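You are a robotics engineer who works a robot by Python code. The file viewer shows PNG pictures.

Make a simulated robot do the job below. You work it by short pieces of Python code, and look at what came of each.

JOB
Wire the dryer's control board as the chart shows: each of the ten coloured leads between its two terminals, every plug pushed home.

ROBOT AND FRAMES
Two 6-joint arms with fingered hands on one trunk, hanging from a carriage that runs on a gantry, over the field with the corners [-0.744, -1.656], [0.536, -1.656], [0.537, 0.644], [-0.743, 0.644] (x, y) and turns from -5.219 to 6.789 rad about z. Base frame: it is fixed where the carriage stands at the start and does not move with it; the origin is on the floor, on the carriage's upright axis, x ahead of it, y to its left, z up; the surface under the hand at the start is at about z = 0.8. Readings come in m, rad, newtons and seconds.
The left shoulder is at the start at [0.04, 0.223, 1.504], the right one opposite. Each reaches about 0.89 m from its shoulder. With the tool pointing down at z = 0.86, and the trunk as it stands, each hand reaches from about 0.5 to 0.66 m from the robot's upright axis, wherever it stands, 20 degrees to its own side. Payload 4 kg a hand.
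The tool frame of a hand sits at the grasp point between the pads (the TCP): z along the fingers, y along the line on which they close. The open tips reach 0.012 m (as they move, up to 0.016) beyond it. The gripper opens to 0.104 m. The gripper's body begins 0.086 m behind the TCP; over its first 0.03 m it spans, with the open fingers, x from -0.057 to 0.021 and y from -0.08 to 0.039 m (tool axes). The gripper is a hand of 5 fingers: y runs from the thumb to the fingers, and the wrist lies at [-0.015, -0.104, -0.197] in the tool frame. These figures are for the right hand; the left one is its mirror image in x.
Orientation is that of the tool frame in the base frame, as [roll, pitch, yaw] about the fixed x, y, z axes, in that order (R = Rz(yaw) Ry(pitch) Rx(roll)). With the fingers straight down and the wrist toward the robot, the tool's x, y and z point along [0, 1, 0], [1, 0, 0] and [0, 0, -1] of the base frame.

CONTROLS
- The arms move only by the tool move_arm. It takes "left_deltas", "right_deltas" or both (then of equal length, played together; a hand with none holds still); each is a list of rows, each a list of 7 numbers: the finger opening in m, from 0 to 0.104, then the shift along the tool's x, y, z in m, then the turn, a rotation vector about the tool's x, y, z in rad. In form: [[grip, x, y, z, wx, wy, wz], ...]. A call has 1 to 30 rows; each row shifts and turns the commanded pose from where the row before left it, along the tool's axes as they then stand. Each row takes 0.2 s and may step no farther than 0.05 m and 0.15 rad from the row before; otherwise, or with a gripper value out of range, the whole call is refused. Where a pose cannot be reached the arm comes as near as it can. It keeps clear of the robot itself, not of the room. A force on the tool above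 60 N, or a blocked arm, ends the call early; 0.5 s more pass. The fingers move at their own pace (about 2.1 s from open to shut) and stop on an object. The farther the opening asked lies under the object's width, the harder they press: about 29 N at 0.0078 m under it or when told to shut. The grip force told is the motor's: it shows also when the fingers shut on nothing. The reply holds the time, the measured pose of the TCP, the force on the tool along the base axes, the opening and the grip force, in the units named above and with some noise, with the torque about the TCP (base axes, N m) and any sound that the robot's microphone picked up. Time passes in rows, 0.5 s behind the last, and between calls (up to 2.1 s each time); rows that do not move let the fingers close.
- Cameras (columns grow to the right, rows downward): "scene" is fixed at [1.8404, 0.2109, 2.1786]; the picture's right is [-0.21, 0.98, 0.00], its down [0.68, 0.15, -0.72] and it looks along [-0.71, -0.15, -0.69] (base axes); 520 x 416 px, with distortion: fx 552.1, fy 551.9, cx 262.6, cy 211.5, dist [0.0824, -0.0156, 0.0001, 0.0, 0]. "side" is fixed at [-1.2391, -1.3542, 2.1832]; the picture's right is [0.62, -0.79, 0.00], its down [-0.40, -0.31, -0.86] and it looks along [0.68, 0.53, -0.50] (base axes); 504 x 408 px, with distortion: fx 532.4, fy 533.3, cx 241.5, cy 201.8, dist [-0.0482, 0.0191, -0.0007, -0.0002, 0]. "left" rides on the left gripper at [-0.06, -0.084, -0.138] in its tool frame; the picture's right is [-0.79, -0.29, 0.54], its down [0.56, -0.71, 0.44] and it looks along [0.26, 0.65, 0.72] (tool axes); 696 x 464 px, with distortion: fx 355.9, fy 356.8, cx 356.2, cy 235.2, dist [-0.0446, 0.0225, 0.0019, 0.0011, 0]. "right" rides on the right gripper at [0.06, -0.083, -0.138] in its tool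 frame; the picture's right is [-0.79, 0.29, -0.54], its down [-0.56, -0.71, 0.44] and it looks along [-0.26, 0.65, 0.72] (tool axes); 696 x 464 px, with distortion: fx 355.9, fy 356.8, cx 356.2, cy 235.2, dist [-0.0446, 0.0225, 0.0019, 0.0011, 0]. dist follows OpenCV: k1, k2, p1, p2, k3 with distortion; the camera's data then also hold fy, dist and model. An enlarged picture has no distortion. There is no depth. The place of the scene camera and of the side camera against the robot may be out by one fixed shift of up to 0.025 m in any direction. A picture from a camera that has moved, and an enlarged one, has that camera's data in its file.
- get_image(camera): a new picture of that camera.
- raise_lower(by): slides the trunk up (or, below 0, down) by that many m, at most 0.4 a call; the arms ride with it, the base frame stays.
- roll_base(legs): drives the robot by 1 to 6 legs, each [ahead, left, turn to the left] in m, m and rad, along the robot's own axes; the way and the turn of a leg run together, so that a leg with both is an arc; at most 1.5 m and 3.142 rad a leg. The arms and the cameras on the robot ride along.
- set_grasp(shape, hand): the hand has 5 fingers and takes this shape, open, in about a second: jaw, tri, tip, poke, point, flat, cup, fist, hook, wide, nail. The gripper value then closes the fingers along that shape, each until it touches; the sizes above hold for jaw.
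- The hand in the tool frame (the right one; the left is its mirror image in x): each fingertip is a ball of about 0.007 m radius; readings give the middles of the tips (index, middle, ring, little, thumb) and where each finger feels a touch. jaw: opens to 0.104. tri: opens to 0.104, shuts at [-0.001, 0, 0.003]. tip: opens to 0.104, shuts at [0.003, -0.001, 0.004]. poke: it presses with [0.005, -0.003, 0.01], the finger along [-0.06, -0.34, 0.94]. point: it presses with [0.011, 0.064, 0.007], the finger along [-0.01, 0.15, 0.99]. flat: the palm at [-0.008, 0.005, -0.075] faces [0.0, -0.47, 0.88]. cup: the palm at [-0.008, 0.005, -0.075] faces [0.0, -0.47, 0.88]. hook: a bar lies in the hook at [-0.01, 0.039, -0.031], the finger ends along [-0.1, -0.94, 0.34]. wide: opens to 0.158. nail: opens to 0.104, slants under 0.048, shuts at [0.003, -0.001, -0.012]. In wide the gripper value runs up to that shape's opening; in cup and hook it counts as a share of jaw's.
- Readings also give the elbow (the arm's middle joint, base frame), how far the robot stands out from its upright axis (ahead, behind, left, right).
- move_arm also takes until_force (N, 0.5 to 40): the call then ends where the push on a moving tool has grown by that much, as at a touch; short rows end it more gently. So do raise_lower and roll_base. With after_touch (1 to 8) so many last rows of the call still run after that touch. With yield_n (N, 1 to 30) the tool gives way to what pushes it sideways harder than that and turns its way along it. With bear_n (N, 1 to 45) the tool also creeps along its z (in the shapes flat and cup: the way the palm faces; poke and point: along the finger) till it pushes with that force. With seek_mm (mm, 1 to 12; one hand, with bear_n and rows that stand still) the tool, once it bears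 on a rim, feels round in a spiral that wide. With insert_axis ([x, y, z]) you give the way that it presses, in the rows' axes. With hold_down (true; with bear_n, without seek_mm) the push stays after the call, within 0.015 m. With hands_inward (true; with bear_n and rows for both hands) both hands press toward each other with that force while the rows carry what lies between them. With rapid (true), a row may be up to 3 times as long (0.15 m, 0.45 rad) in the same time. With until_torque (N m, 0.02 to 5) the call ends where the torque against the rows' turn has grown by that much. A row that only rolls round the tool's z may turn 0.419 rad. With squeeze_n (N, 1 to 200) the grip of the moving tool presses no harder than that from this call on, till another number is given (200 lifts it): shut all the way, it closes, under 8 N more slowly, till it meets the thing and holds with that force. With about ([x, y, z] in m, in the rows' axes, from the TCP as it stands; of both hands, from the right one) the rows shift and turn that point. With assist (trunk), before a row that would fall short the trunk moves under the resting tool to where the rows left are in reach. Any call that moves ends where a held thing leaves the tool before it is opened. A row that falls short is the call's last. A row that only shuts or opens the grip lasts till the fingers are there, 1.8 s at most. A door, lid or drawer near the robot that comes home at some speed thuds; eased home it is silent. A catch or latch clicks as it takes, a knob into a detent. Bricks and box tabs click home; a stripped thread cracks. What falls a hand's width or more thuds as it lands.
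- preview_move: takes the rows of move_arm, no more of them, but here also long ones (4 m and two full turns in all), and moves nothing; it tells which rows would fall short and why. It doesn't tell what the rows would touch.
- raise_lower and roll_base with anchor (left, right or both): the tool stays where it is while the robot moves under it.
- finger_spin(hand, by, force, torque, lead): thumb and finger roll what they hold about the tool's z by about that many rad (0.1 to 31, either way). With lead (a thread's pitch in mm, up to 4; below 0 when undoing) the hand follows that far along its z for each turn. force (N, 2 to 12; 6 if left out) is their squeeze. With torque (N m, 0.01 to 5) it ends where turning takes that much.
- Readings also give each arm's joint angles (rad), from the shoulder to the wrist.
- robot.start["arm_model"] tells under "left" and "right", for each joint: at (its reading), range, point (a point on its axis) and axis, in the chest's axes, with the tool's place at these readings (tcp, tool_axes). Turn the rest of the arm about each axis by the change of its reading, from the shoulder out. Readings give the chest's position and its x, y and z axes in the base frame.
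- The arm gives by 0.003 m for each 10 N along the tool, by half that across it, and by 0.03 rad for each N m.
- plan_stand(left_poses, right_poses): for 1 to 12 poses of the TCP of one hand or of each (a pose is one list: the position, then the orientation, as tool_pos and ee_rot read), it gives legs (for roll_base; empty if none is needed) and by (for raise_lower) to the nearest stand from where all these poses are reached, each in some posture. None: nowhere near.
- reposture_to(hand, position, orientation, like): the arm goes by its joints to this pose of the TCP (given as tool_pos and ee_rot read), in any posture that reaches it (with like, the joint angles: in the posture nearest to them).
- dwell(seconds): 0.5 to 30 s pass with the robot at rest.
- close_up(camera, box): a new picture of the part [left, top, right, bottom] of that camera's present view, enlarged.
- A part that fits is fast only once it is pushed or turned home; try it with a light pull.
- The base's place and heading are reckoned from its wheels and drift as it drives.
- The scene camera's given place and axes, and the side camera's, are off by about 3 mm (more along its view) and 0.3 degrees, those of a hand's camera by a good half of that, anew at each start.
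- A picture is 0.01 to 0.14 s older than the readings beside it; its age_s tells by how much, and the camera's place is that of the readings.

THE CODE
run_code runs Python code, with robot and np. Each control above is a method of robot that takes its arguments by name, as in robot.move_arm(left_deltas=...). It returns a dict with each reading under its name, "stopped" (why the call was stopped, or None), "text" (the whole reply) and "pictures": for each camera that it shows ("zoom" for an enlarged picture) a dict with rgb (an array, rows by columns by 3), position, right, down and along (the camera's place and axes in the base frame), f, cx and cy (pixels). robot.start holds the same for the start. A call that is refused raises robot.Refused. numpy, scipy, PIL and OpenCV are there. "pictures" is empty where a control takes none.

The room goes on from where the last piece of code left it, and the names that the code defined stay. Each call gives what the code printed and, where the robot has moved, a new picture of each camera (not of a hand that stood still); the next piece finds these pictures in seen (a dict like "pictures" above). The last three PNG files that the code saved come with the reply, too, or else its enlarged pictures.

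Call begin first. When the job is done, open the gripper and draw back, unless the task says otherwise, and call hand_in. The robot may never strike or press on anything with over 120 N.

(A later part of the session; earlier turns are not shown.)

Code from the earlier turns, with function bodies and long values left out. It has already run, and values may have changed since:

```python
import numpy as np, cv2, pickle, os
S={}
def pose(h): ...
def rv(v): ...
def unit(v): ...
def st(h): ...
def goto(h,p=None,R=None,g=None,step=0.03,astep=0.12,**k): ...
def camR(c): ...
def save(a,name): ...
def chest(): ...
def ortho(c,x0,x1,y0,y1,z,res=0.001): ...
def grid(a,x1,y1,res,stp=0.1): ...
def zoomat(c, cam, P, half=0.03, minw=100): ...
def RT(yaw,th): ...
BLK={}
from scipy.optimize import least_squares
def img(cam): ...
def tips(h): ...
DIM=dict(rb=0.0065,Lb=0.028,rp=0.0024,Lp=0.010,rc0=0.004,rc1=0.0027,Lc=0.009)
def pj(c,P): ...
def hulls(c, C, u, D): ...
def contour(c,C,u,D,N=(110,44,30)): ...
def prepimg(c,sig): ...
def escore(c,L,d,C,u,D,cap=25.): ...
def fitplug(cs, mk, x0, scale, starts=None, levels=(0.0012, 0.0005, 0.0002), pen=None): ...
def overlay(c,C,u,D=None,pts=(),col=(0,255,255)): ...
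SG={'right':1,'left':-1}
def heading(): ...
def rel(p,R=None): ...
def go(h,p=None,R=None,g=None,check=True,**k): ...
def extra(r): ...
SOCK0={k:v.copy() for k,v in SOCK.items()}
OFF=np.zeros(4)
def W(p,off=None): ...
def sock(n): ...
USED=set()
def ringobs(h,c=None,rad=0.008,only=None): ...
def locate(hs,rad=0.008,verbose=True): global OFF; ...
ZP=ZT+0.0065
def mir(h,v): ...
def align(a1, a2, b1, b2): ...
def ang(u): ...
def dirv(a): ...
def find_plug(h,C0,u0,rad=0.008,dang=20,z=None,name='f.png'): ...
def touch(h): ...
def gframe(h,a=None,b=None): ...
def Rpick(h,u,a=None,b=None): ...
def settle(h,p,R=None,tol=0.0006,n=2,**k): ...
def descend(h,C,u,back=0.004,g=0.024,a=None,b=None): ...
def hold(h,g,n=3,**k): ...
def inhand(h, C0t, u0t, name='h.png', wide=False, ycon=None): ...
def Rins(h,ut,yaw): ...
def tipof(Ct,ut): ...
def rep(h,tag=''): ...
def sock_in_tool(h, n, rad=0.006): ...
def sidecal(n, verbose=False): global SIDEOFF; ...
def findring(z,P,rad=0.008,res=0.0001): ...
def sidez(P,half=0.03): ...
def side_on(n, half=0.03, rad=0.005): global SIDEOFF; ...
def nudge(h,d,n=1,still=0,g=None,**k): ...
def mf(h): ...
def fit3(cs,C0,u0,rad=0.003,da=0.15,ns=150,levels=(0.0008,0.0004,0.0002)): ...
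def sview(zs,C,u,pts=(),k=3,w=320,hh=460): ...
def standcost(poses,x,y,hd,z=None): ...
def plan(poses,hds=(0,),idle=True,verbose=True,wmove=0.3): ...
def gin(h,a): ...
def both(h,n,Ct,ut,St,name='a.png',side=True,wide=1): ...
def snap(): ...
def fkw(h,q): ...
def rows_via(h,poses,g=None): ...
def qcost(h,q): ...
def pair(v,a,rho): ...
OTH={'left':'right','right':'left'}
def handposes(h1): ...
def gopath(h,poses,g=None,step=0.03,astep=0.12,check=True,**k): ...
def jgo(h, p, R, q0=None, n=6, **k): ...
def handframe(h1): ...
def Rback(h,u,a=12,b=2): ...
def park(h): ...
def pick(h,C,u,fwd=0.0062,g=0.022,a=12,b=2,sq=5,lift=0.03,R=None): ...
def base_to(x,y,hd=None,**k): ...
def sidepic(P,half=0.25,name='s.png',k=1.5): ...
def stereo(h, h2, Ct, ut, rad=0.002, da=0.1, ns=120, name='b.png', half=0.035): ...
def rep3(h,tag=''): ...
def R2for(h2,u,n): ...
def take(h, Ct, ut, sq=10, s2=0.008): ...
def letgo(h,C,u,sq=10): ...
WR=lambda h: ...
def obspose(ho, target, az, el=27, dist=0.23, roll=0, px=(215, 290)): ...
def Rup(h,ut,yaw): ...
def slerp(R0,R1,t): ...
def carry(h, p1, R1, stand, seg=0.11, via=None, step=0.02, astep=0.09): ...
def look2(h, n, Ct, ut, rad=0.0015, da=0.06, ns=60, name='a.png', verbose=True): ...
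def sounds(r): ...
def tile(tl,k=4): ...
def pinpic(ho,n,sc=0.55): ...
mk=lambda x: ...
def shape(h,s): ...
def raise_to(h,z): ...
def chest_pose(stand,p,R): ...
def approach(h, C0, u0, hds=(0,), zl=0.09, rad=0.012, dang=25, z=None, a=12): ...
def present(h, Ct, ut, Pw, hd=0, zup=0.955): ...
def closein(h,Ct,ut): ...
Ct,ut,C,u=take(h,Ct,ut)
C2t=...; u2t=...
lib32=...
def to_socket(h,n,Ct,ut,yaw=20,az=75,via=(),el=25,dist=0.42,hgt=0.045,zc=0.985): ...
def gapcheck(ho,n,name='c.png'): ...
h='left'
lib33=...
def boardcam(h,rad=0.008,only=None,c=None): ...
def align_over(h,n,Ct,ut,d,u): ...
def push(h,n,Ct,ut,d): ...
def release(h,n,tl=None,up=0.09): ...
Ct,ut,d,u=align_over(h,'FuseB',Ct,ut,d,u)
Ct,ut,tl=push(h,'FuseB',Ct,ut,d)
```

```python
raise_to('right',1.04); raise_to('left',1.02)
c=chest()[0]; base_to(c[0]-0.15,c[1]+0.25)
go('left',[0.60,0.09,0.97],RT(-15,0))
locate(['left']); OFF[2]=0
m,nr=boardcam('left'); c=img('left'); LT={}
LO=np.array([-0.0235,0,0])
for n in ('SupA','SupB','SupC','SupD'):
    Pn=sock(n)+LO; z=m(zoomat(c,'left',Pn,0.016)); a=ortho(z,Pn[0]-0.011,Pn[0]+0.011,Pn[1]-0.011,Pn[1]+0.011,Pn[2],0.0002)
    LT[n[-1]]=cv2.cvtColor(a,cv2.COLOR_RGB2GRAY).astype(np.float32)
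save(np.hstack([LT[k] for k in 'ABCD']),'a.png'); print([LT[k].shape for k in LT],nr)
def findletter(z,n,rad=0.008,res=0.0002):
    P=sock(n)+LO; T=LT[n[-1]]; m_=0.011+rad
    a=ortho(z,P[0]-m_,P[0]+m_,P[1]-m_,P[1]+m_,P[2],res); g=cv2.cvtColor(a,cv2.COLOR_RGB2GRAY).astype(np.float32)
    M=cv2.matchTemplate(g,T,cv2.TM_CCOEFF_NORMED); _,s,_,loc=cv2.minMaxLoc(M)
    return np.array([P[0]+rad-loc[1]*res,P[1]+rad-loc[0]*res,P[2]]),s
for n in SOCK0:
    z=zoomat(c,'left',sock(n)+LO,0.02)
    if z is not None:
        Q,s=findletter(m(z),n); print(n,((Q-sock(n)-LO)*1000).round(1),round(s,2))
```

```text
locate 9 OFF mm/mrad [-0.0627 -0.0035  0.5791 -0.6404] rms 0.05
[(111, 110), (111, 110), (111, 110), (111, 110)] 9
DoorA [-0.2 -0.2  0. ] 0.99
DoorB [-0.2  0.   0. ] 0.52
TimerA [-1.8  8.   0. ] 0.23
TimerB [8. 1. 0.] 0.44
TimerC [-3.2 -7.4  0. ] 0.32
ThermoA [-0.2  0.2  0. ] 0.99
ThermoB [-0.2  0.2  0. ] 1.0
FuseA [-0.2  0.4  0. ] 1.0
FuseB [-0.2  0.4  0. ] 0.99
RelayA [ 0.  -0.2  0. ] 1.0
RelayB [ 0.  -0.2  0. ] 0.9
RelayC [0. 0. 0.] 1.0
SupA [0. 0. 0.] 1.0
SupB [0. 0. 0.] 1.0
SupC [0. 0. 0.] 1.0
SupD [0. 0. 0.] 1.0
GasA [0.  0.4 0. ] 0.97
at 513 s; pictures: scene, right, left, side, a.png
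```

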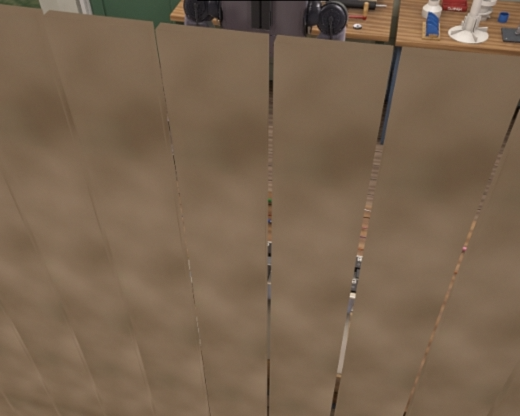

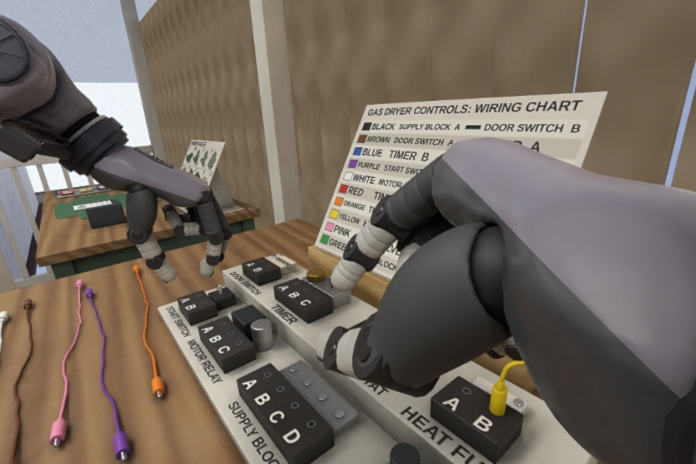

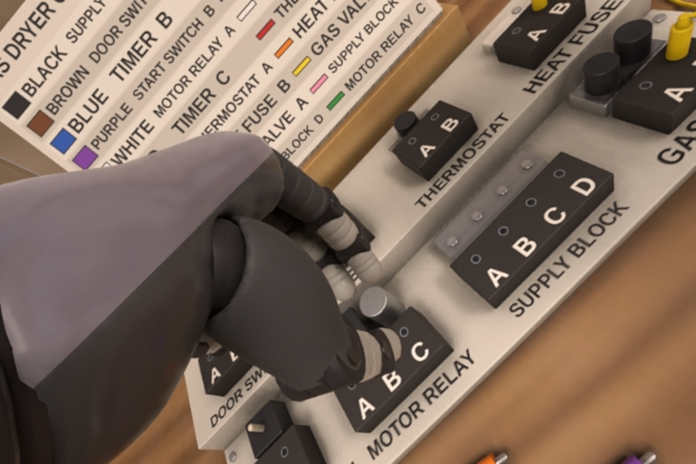

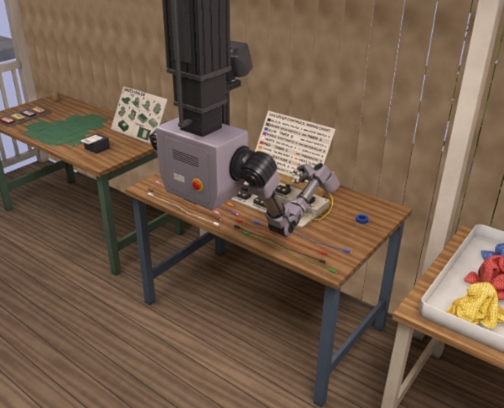

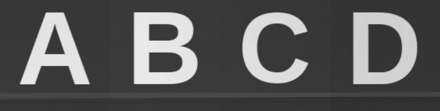

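```python
lib34=r'''
LO=np.array([-0.0235,0,0])
for _n in [k for k in SOCK0 if ':' not in k]: SOCK0['L:'+_n]=SOCK0[_n]+LO
def findletter(z,n,rad=0.008,res=0.0002):
    P=sock(n)+LO; T=LT[n[-1]]; m_=0.011+rad
    a=ortho(z,P[0]-m_,P[0]+m_,P[1]-m_,P[1]+m_,P[2],res); g=cv2.cvtColor(a,cv2.COLOR_RGB2GRAY).astype(np.float32)
    M=cv2.matchTemplate(g,T,cv2.TM_CCOEFF_NORMED); _,s,_,loc=cv2.minMaxLoc(M)
    return np.array([P[0]+rad-loc[1]*res,P[1]+rad-loc[0]*res,P[2]]),s
def ringobs(h,c=None,rad=0.008,only=None):
    c=c or img(h); out=[]; nb=0
    order=sorted(BLK,key=lambda b:np.linalg.norm(sock(BLK[b][0])-c['position']))
    for b in order:
        ns=BLK[b]
        if only and b not in only: continue
        z=zoomat(c,h,np.mean([sock(n) for n in ns],0)+LO/2,half=0.016*len(ns)+0.012)
        if z is None: continue
        k=len(out)
        for n in ns:
            if n not in USED:
                Q,s,r,a=findring(z,sock(n),rad=rad)
                if s>0.8: out.append((n,z,Q,s))
            Q,s=findletter(z,n,rad=rad)
            if s>0.93: out.append(('L:'+n,z,Q,s))
        nb+=len(out)>k
        if nb>=4 and len(out)>=9: break
    return out
'''
open('lib34.py','w').write(lib34); exec(lib34); pickle.dump(LT,open('lt.pkl','wb'))
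h='right'
C,u,s=approach(h,[0.44,0.137],dirv(-95),rad=0.006,dang=10)
if s>0.42:
    Ct,ut=pick(h,C,u)
    Ct,ut,s=inhand(h,Ct,ut,None)
    Ct,ut=present(h,Ct,ut,(0.45,-0.20))
```

```text
stand [-0.12  0.5   0.  ]
plug [0.4397 0.1366 0.806 ] ang -95.2 score 0.44
down: off [-0.1 -0.4  2.6] touch [[0.0027, 0.019, 0.0124], -, -, -, -] stop True
shut t 535.4 w 0.004 gf 5.0 F [0.1, 0.7, 5.2] tips [  6.2   9.9   3.9   0.1 -11.6   3.7] touch [[0.0054, 0.0057, 0.0054], -, -, -, [-0.0007, -0.0081, 0.0069]] 
lift t 537.1 w 0.0022 gf 3.3 F [-0.2, 0.2, 0.1] tips [  6.2   9.9   3.9   0.1 -11.6   3.7] touch [[0.0047, 0.007, 0.0054], -, -, -, [0.0012, -0.0062, 0.0059]] 
inhand C [ 9.5543 -2.119   9.3341] u [-0.9301  0.333  -0.1551] tilt -9.5 pinch back -7.2, axis off n 1.0, across 4.4 score 0.29
presented t 562.4 w 0.0022 gf 3.6 F [0.0, 1.0, -0.5] tips [  6.2   9.9   3.9   0.1 -11.6   3.7] touch [[0.0042, 0.0059, 0.0068], -, -, -, [0.0017, -0.0056, 0.006]] 
stereo Ct [ 9.3 -2.8  9.2] ut [-0.902  0.298 -0.314] cam2 shift -1.3 score 0.32
at 567 s; pictures: scene, right, left, side, f.png, a.png
```

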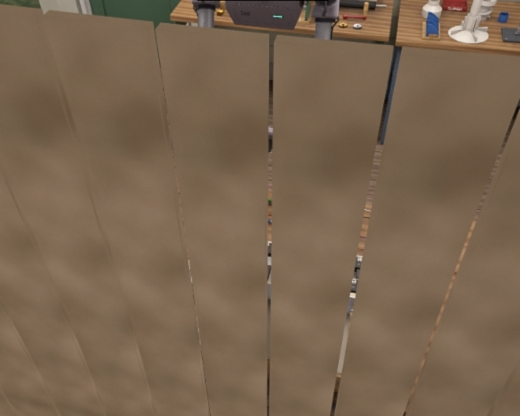

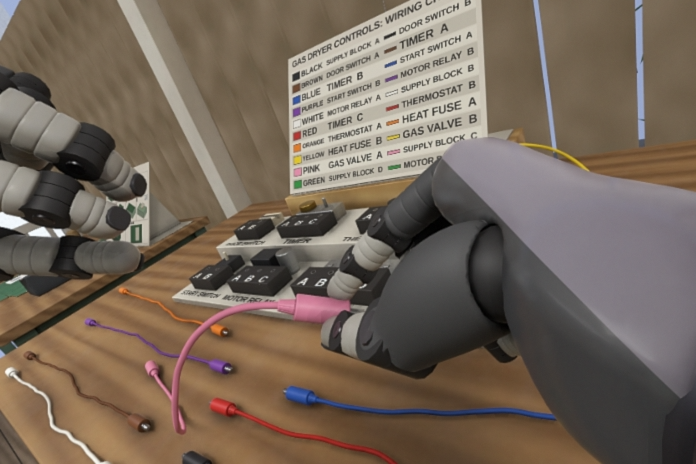

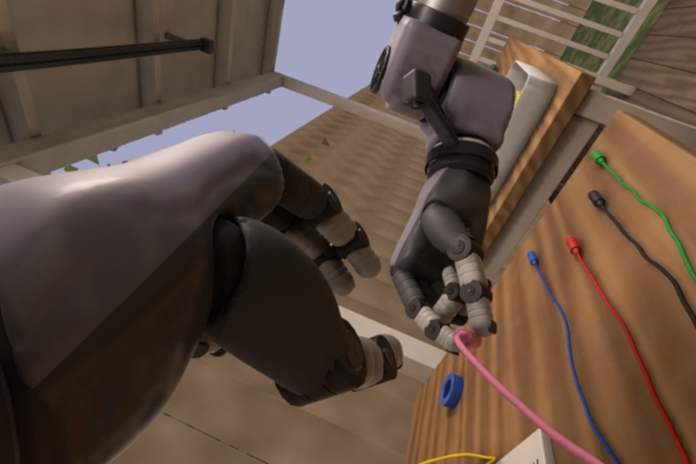

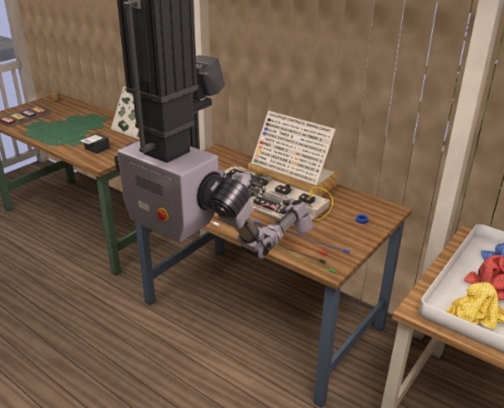

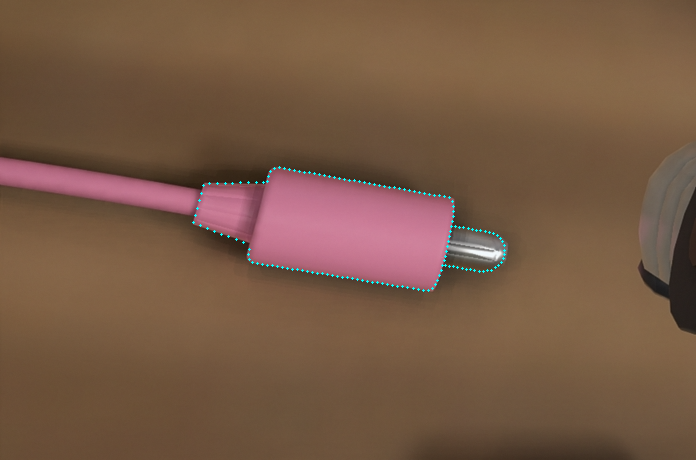

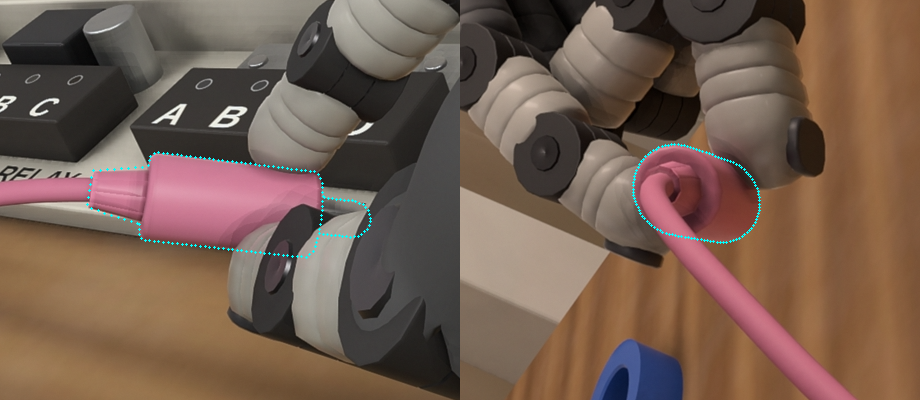

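```python
lib35=r'''
def ntouch(h):
    t=touch(h); return 0 if t is None else t.count('[')-1
def handover(h,Ct,ut,sq=11):
    closein(h,Ct,ut)
    Ct,ut,C,u=take(h,Ct,ut)
    if ntouch(OTH[h])<3: raise RuntimeError('taker has not three touches')
    return letgo(h,C,u,sq=sq)
'''
open('lib35.py','w').write(lib35); exec(lib35)
Ct,ut=handover('right',Ct,ut); h='left'
Ct,ut,d,u=to_socket(h,'SupC',Ct,ut)
```

```text
stereo Ct [ 9.1 -2.5  9.9] ut [-0.9    0.3   -0.316] cam2 shift -0.4 score 0.33
pinch ahead 7.6, take behind 6.5
in [-0.1  1.2  1.3] None
shut t 579.8 w 0.0 gf 8.2 F [-1.2, -0.7, 2.6] tips [ -5.8   5.6   4.3   9.8   3.7   4.    1.2 -14.5   3. ] touch [[-0.0047, 0.0017, 0.0056], [0.0085, 0.0011, 0.0079], -, -, [0.0003, -0.0103, 0.0022]] 
held t 585.4 w 0.0 gf 11.5 F [0.0, 0.1, 0.5] tips [ -6.    4.3   5.2  10.2   2.8   4.5   1.  -16.1   4.7] touch [[-0.0031, 0.0011, 0.0044], [0.0062, 0.0006, 0.0055], -, -, [0.0016, -0.0109, 0.0037]] 
stereo Ct [ 0.7 -3.8 10.6] ut [0.02  0.03  0.999] cam2 shift 0.7 score 0.27
 t 601.7 w 0.0 gf 11.4 F [-0.4, 0.8, 0.3] tips [ -6.    4.3   5.2  10.2   1.8   3.7   1.  -16.1   4.7] touch [[-0.0033, 0.0012, 0.0034], [0.006, 0.0007, 0.0051], -, -, [0.0003, -0.0109, 0.0034]] 
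locate 16 OFF mm/mrad [ 0.3684 -1.1714 -0.5755 -0.6749] rms 0.11
look rings 15 16 axis [-0.043 -0.014 -0.999] tip->socket [  0.72  -1.   -45.27] Ct [ 0.5 -3.8  9.7] score 0.32
at 602 s; pictures: scene, right, left, side, b.png, a.png
```

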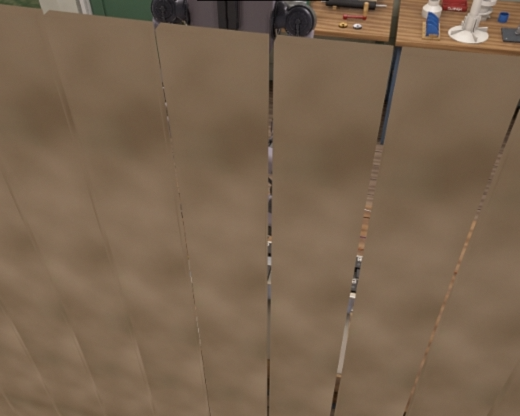

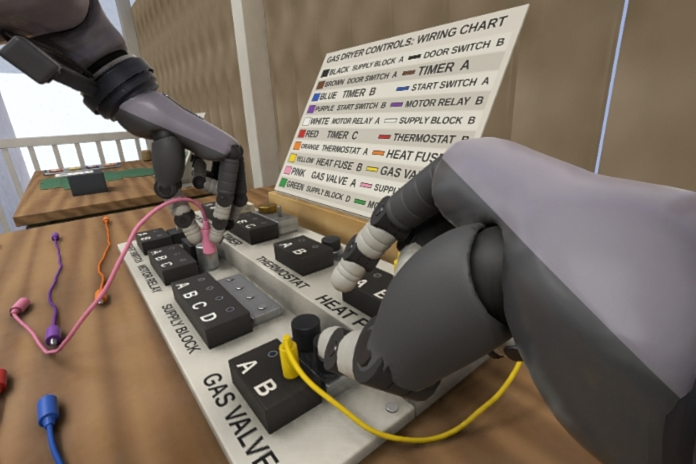

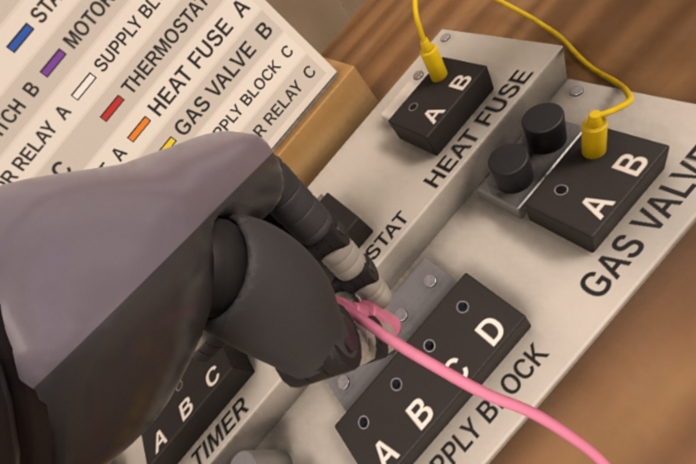

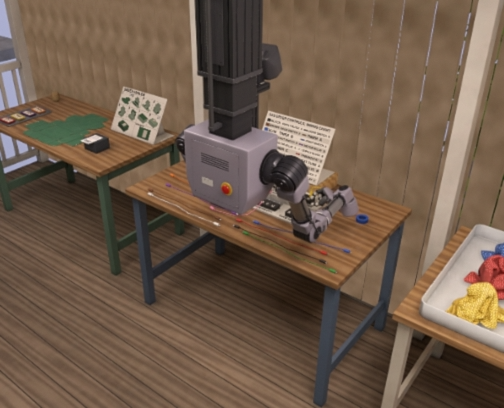

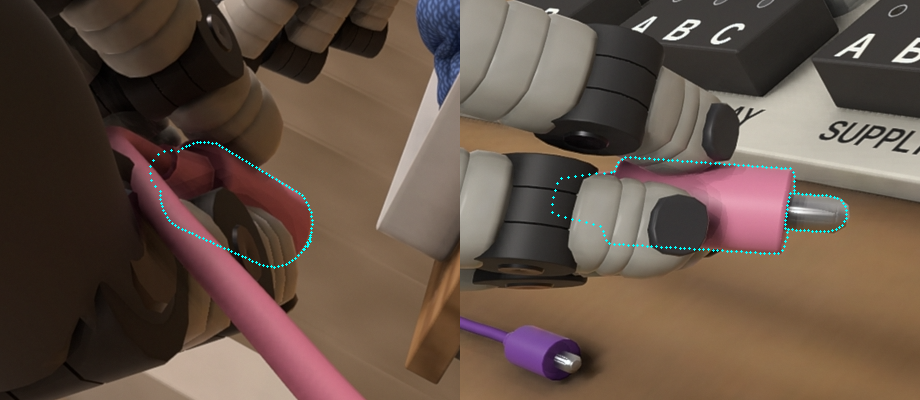

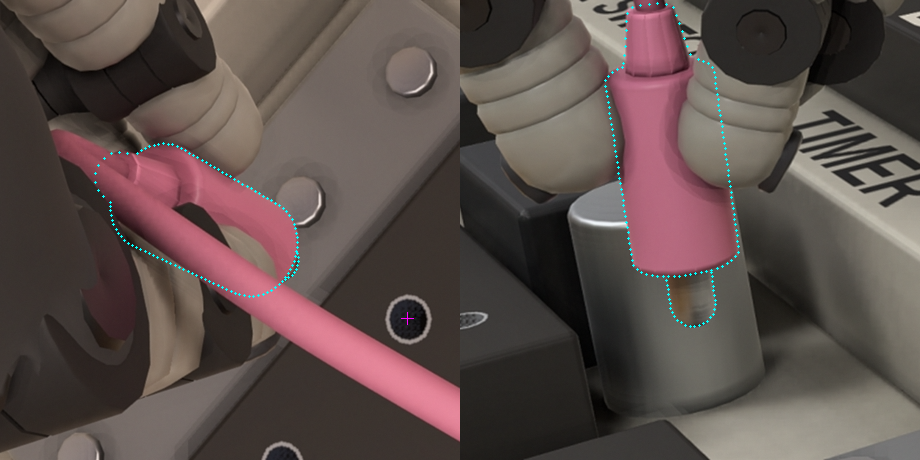

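```python
def insert(h,n,Ct,ut,d,u):
    Ct,ut,d,u=align_over(h,n,Ct,ut,d,u)
    Ct,ut,tl=push(h,n,Ct,ut,d)
    release(h,n,tl)
insert(h,'SupC',Ct,ut,d,u)
```

```text
look rings 12 16 axis [ 0.001 -0.003 -1.   ] tip->socket [  0.17   0.16 -20.57] Ct [ 0.4 -3.9  9.5] score 0.30
look rings 11 14 axis [ 0.001 -0.004 -1.   ] tip->socket [-0.26  1.38 -6.62] Ct [ 0.4 -3.9  9.5] score 0.29
look rings 11 14 axis [ 0.002 -0.004 -1.   ] tip->socket [ 0.16 -1.   -5.35] Ct [ 0.3 -4.   9.4] score 0.29
look rings 11 14 axis [ 0.002 -0.002 -1.   ] tip->socket [-0.01 -0.02 -4.13] Ct [ 0.4 -3.9  9.5] score 0.29
look rings 11 13 axis [-0.025 -0.01  -1.   ] tip->socket [0.29 0.1  2.26] Ct [ 0.2 -4.2  9. ] score 0.30
   F [-0.99 -0.07  3.8 ]
look rings 11 13 axis [-0.037 -0.018 -0.999] tip->socket [ 0.19 -0.1   4.2 ] Ct [ 0.1 -4.3  8.7] score 0.30
   F [-1.3  -0.12  8.02]
Fz 1.9 2.5 3.8 3.8 4.1 5.8 7.4 8.0 8.7 9.2 10.3 11.9 9.2 SNAP F [-1.5   0.4   9.21]
seated at [-3.98 -0.33 12.06]
eased [ 1.23  0.03 -0.13]
gap -0.1 mm, lean 1.0 deg, score 0.46, rings 14
at 630 s; pictures: scene, left, side, a.png, b.png
```

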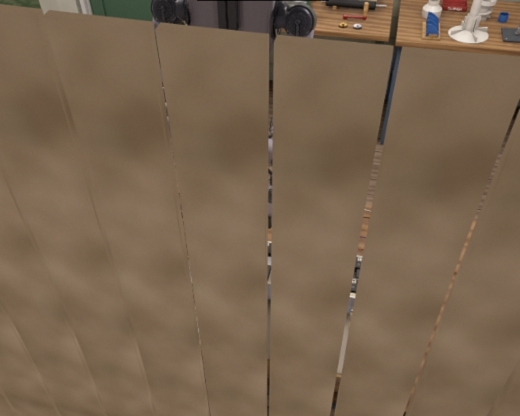

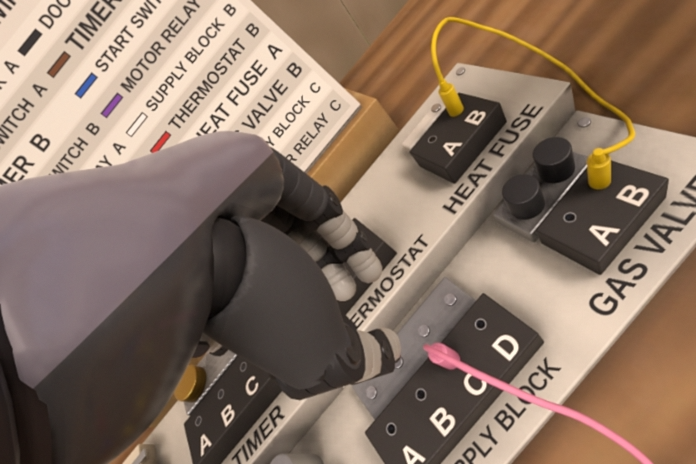

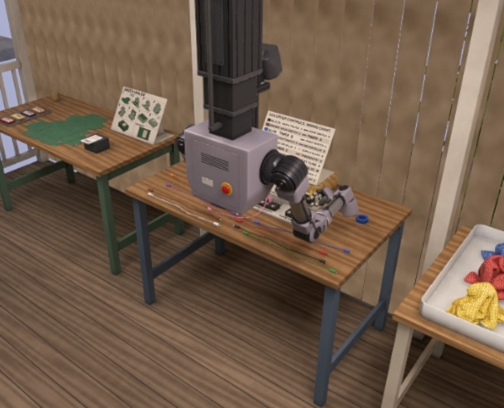

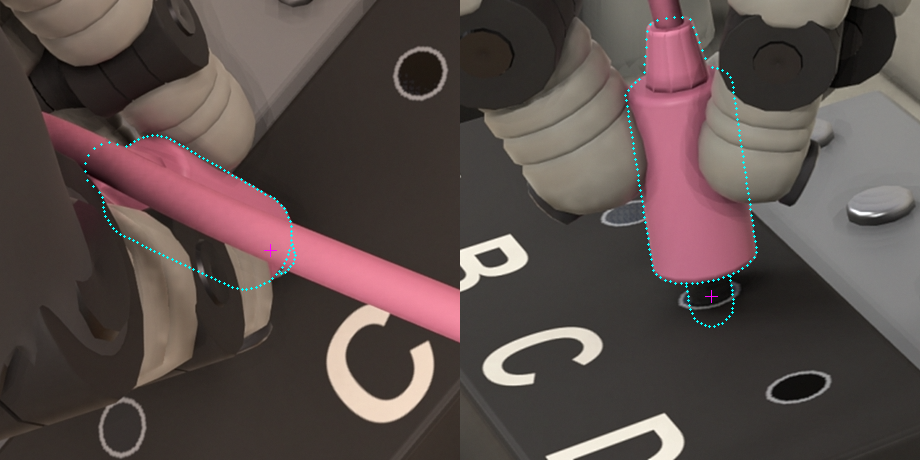

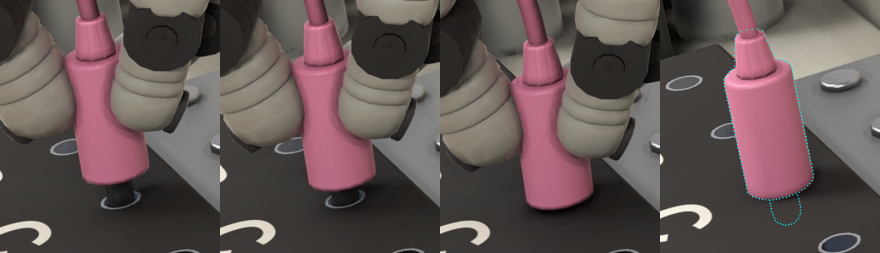

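```python
lib36=r'''
def insert(h,n,Ct,ut,d,u):
    Ct,ut,d,u=align_over(h,n,Ct,ut,d,u)
    Ct,ut,tl=push(h,n,Ct,ut,d)
    release(h,n,tl)
def cmask(a,col):
    hsv=cv2.cvtColor(a,cv2.COLOR_RGB2HSV).astype(float); H=hsv[...,0]*2;Sa=hsv[...,1]/255;V=hsv[...,2]/255
    return {'pink':((H>325)|(H<2))&(Sa>0.25)&(Sa<0.72)&(V>0.4),'green':(H>90)&(H<160)&(Sa>0.4),'orange':(H>12)&(H<32)&(Sa>0.76)&(V>0.5),
      'white':(Sa<0.3)&(V>0.62),'purple':(H>255)&(H<310)&(Sa>0.4),'blue':(H>205)&(H<250)&(Sa>0.45),'black':(V<0.27)&(V>0.02)&(Sa<0.45),
      'red':((H>345)|(H<9))&(Sa>0.72)&(V>0.35),'brown':(H>8)&(H<24)&(Sa>0.55)&(V<0.5)&(V>0.15),'yellow':(H>42)&(H<62)&(Sa>0.7)}[col].astype(np.uint8)
def coarse(cam,col,near,rad=0.12,name=None):
    c=img(cam); x0,y0=near[:2]; res=0.001
    a=ortho(c,x0-rad,x0+rad,y0-rad,y0+rad,ZP,res); m=cmask(a,col)
    o=cv2.morphologyEx(m,cv2.MORPH_OPEN,cv2.getStructuringElement(cv2.MORPH_ELLIPSE,(9,9)))
    n,lab,stt,cen=cv2.connectedComponentsWithStats(o); out=[]
    for i in range(1,n):
        if not 120<stt[i,4]<1500: continue
        Cc=np.array([x0+rad-cen[i,1]*res,y0+rad-cen[i,0]*res,ZP]); out.append((np.hypot(*(Cc-[x0,y0,0])[:2]),Cc,i))
    if name: save(grid(cv2.resize(a,None,fx=2,fy=2),x0+rad,y0+rad,res/2,0.05),name)
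    if not out: raise RuntimeError('no %s plug seen'%col)
    _,Cc,i=min(out,key=lambda t:t[0])
    rr,cc=np.nonzero(m); X=np.c_[x0+rad-rr*res,y0+rad-cc*res]-Cc[:2]; D=np.hypot(*X.T); k=(D>0.024)&(D<0.038)
    if k.sum()<5: raise RuntimeError('no cord seen at %s'%Cc)
    u=unit(np.r_[-np.median(X[k],0),0]); print('coarse',col,Cc.round(3),'ang %.0f'%ang(u)); return Cc,u
'''
open('lib36.py','w').write(lib36); exec(lib36)
C0,u0=coarse('right','pink',(0.45,0.17),name='b.png')
h='left'
C,u,s=approach(h,C0,u0)
```

```text
coarse pink [0.444 0.199 0.806] ang 83
stand [-0.11 -0.15  0.  ]
plug [0.4407 0.1871 0.806 ] ang 74.8 score 0.48
at 649 s; pictures: scene, right, left, side, b.png, f.png
```

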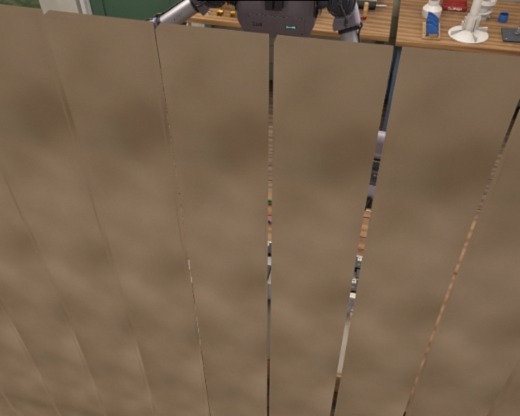

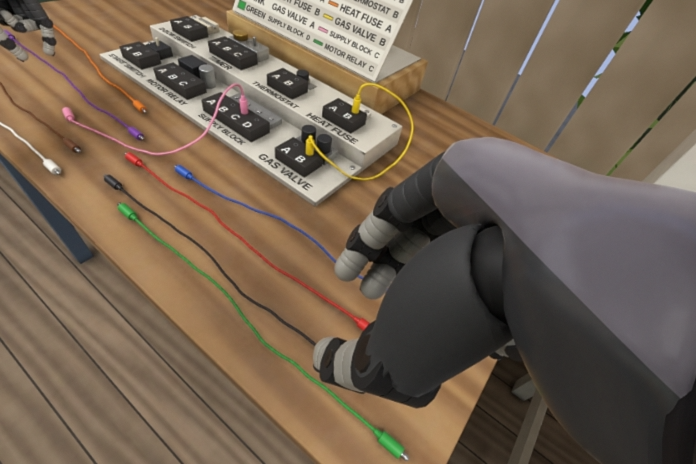

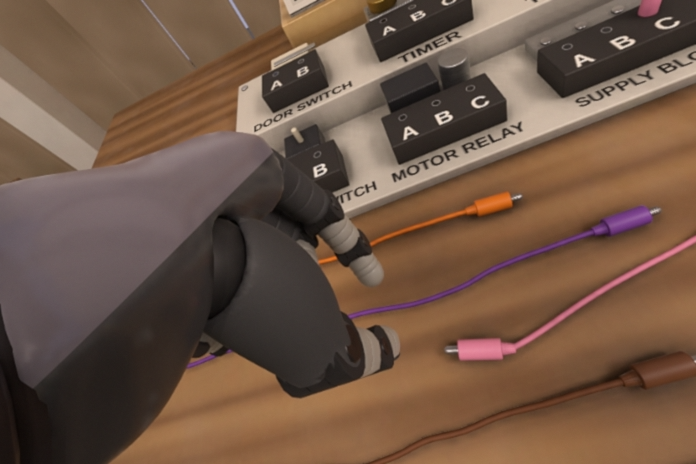

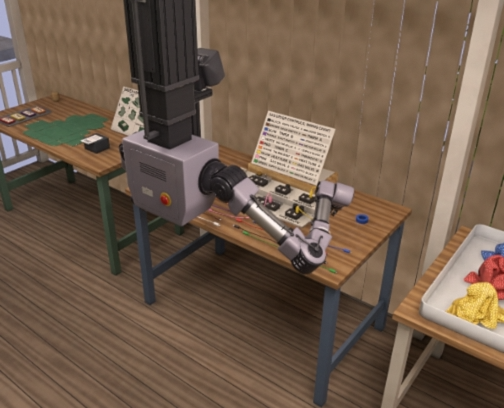

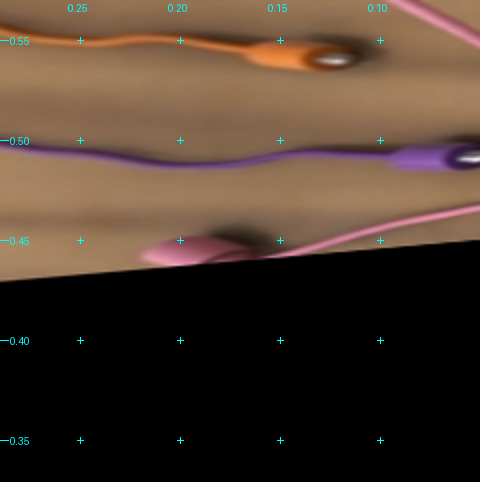

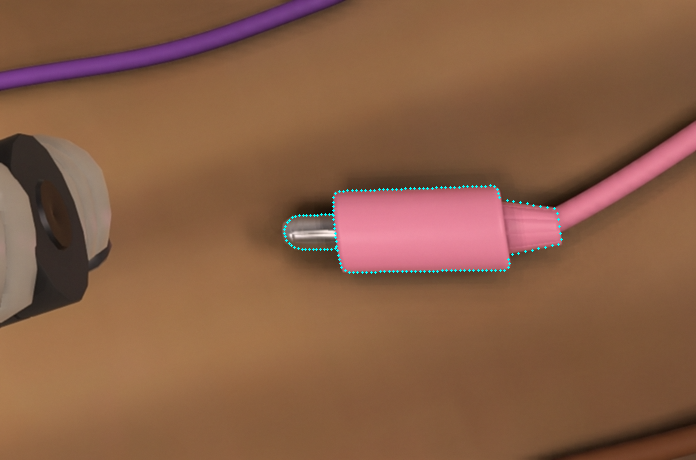

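```python
Ct,ut=pick(h,C,u)
Ct,ut,s=inhand(h,Ct,ut,None)
Ct,ut=present(h,Ct,ut,(0.42,-0.10))
```

```text
down: off [0.3 0.9 2.2] touch [[-0.003, 0.0199, 0.0118], -, -, -, -] stop True
shut t 656.2 w 0.0089 gf 4.9 F [-1.6, 0.5, 2.6] tips [ -6.   10.3   4.1  -0.5 -12.    3. ] touch [[-0.0049, 0.0061, 0.0049], -, -, -, [0.0009, -0.0091, 0.0067]] 
lift t 658.0 w 0.0085 gf 2.3 F [0.5, -0.1, -0.9] tips [ -6.   10.3   4.1   0.4 -12.6   2.4] touch [[-0.0052, 0.0061, 0.0054], -, -, -, [-0.0015, -0.0079, 0.0053]] 
inhand C [-9.8855 -2.824   6.7257] u [0.9259 0.3778 0.0085] tilt 0.5 pinch back -7.2, axis off n 1.4, across 3.4 score 0.29
presented t 668.2 w 0.0085 gf 3.2 F [0.1, -0.4, 0.1] tips [ -6.   10.3   4.1   0.4 -12.6   2.4] touch [[-0.0046, 0.0059, 0.0056], -, -, -, [-0.0011, -0.0066, 0.0044]] 
stereo Ct [-9.  -1.6  9.1] ut [ 0.929  0.291 -0.231] cam2 shift -0.7 score 0.37
at 672 s; pictures: scene, right, left, side, a.png
```

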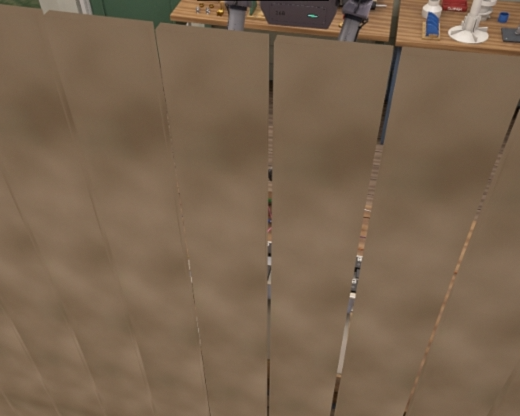

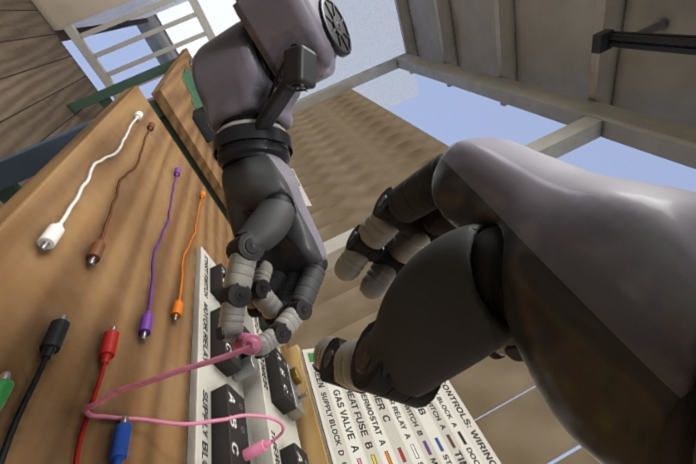

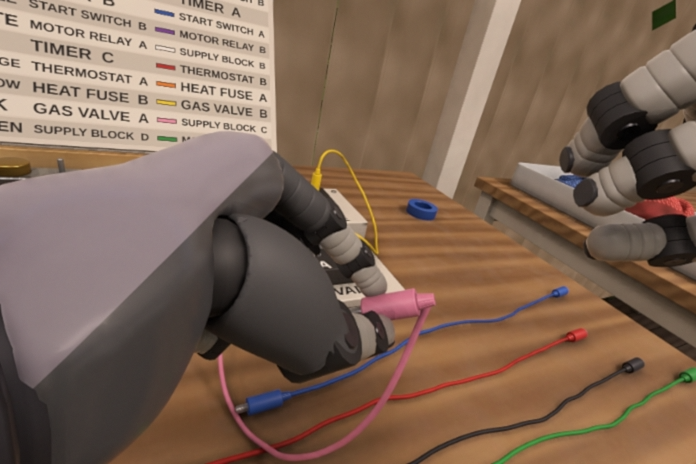

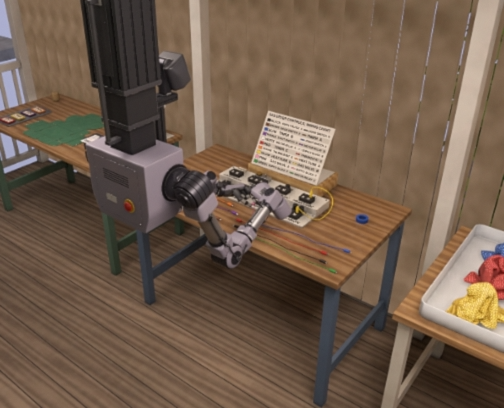

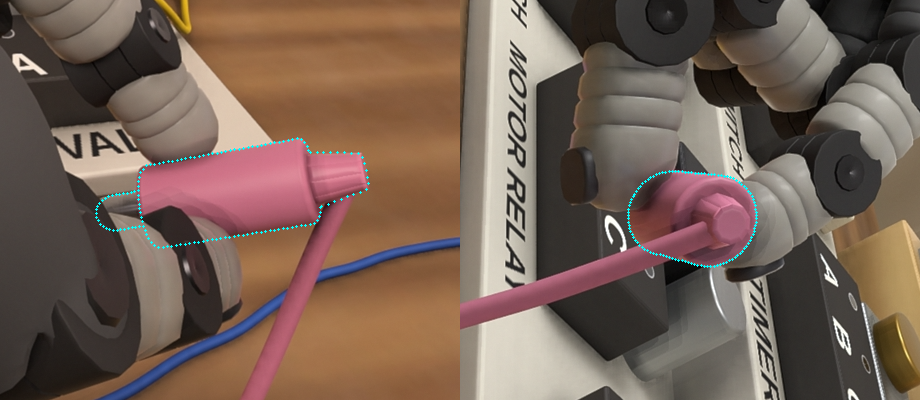

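```python
Ct,ut=handover('left',Ct,ut); h='right'
Ct,ut,d,u=to_socket(h,'GasA',Ct,ut,via=[(0.52,-0.17)])
```

```text
stereo Ct [-8.8 -1.4  9.4] ut [ 0.929  0.289 -0.232] cam2 shift -1.5 score 0.34
pinch ahead 7.8, take behind 6.5
in [-1.8  0.1 -1.1] None
shut t 681.0 w 0.005 gf 7.6 F [-0.9, -0.6, 0.4] tips [  6.8  10.3   4.   -9.9   1.9   3.2   0.  -11.8   2.1] touch [[0.0051, 0.0069, 0.0039], [-0.0053, 0.0011, 0.0025], -, -, [0.0004, -0.0052, 0.0025]] 
held t 687.3 w 0.0029 gf 11.3 F [-0.4, -0.5, -0.6] tips [  5.7   9.9   3.8 -10.2   1.6   3.2  -0.5 -10.4   1.9] touch [[0.0047, 0.0057, 0.0041], [-0.0049, 0.0014, 0.0033], -, -, [0.0003, -0.0055, 0.0034]] 
stereo Ct [ 0.7  0.2 10.7] ut [-0.04  -0.113  0.993] cam2 shift -1.2 score 0.33
 t 704.5 w 0.0 gf 8.0 F [-0.3, 0.8, 0.9] tips [  6.5  12.2   4.5 -10.1  -1.8   2.6   0.4 -10.4   1.9] touch [[0.005, 0.0085, 0.0043], [-0.0055, 0.0004, 0.0008], -, -, [0.0, -0.004, 0.0032]] 
locate 13 OFF mm/mrad [-0.309   0.1578  0.1033  0.4411] rms 0.1
look rings 11 13 axis [ 0.013 -0.107 -0.994] tip->socket [ -3.14   4.98 -44.18] Ct [-0.1  1.3 11.5] score 0.35
at 705 s; pictures: scene, right, left, side, b.png, a.png
```

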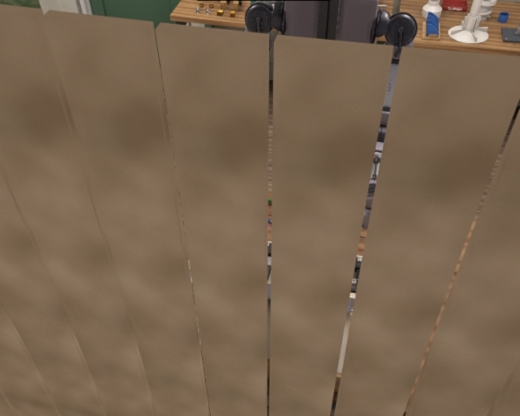

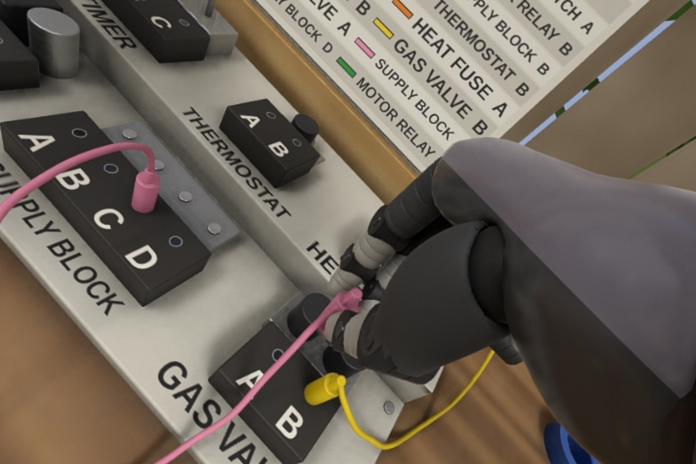

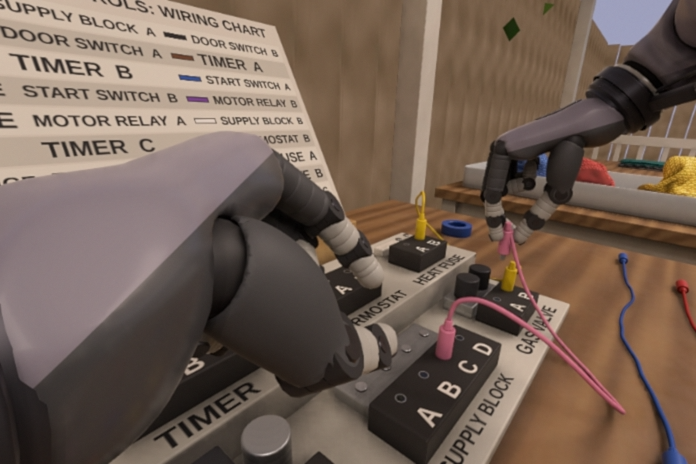

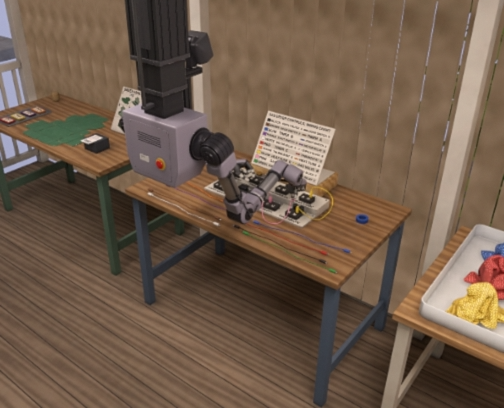

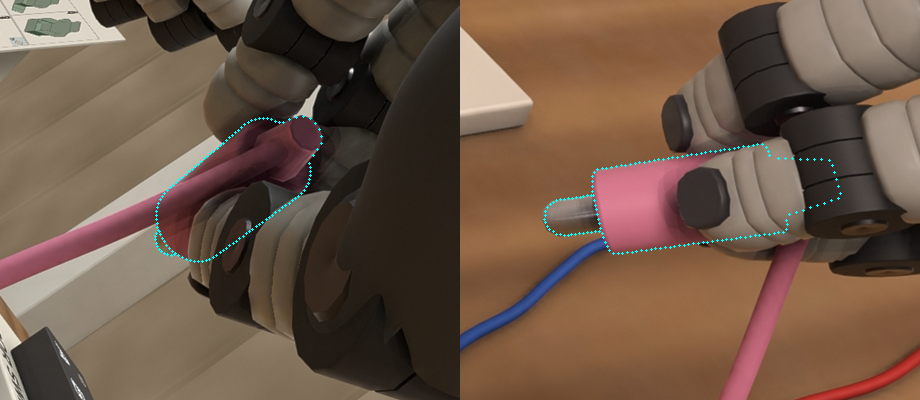

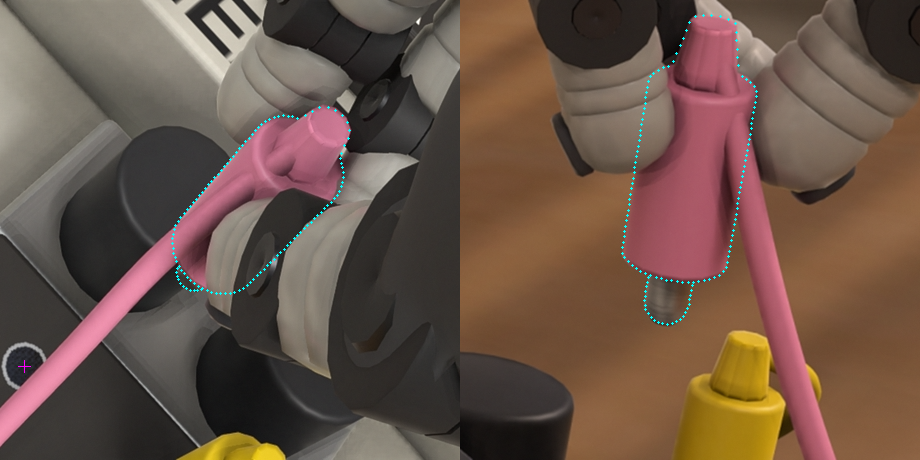

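```python
insert(h,'GasA',Ct,ut,d,u)
```

```text
look rings 14 12 axis [-0.005 -0.    -1.   ] tip->socket [  1.74  -0.71 -20.25] Ct [-0.1  1.3 11.5] score 0.37
look rings 10 12 axis [-0.008 -0.    -1.   ] tip->socket [-1.08  1.1  -7.75] Ct [-0.1  1.3 11.6] score 0.37
look rings 10 12 axis [-0.008 -0.004 -1.   ] tip->socket [ 0.58  0.05 -5.19] Ct [-0.1  1.3 11.6] score 0.39
look rings 11 12 axis [-0.044  0.013 -0.999] tip->socket [ 0.39 -0.32  2.08] Ct [ 0.1  1.6 11.2] score 0.40
   F [-0.53 -0.22  3.59]
look rings 11 12 axis [-0.038  0.008 -0.999] tip->socket [ 0.28 -0.07  3.66] Ct [ 0.2  1.8 10.6] score 0.38
   F [-1.   -0.04  7.56]
Fz 1.7 2.8 3.6 4.0 4.8 5.8 7.0 7.6 8.9 9.5 10.2 10.8 10.4 9.1 SNAP F [-1.81 -0.35  9.09]
seated at [-3.85 -1.83 13.51]
eased [-0.28 -0.66  2.9 ]
gap -0.3 mm, lean 0.9 deg, score 0.44, rings 12
at 733 s; pictures: scene, right, side, a.png, b.png
```

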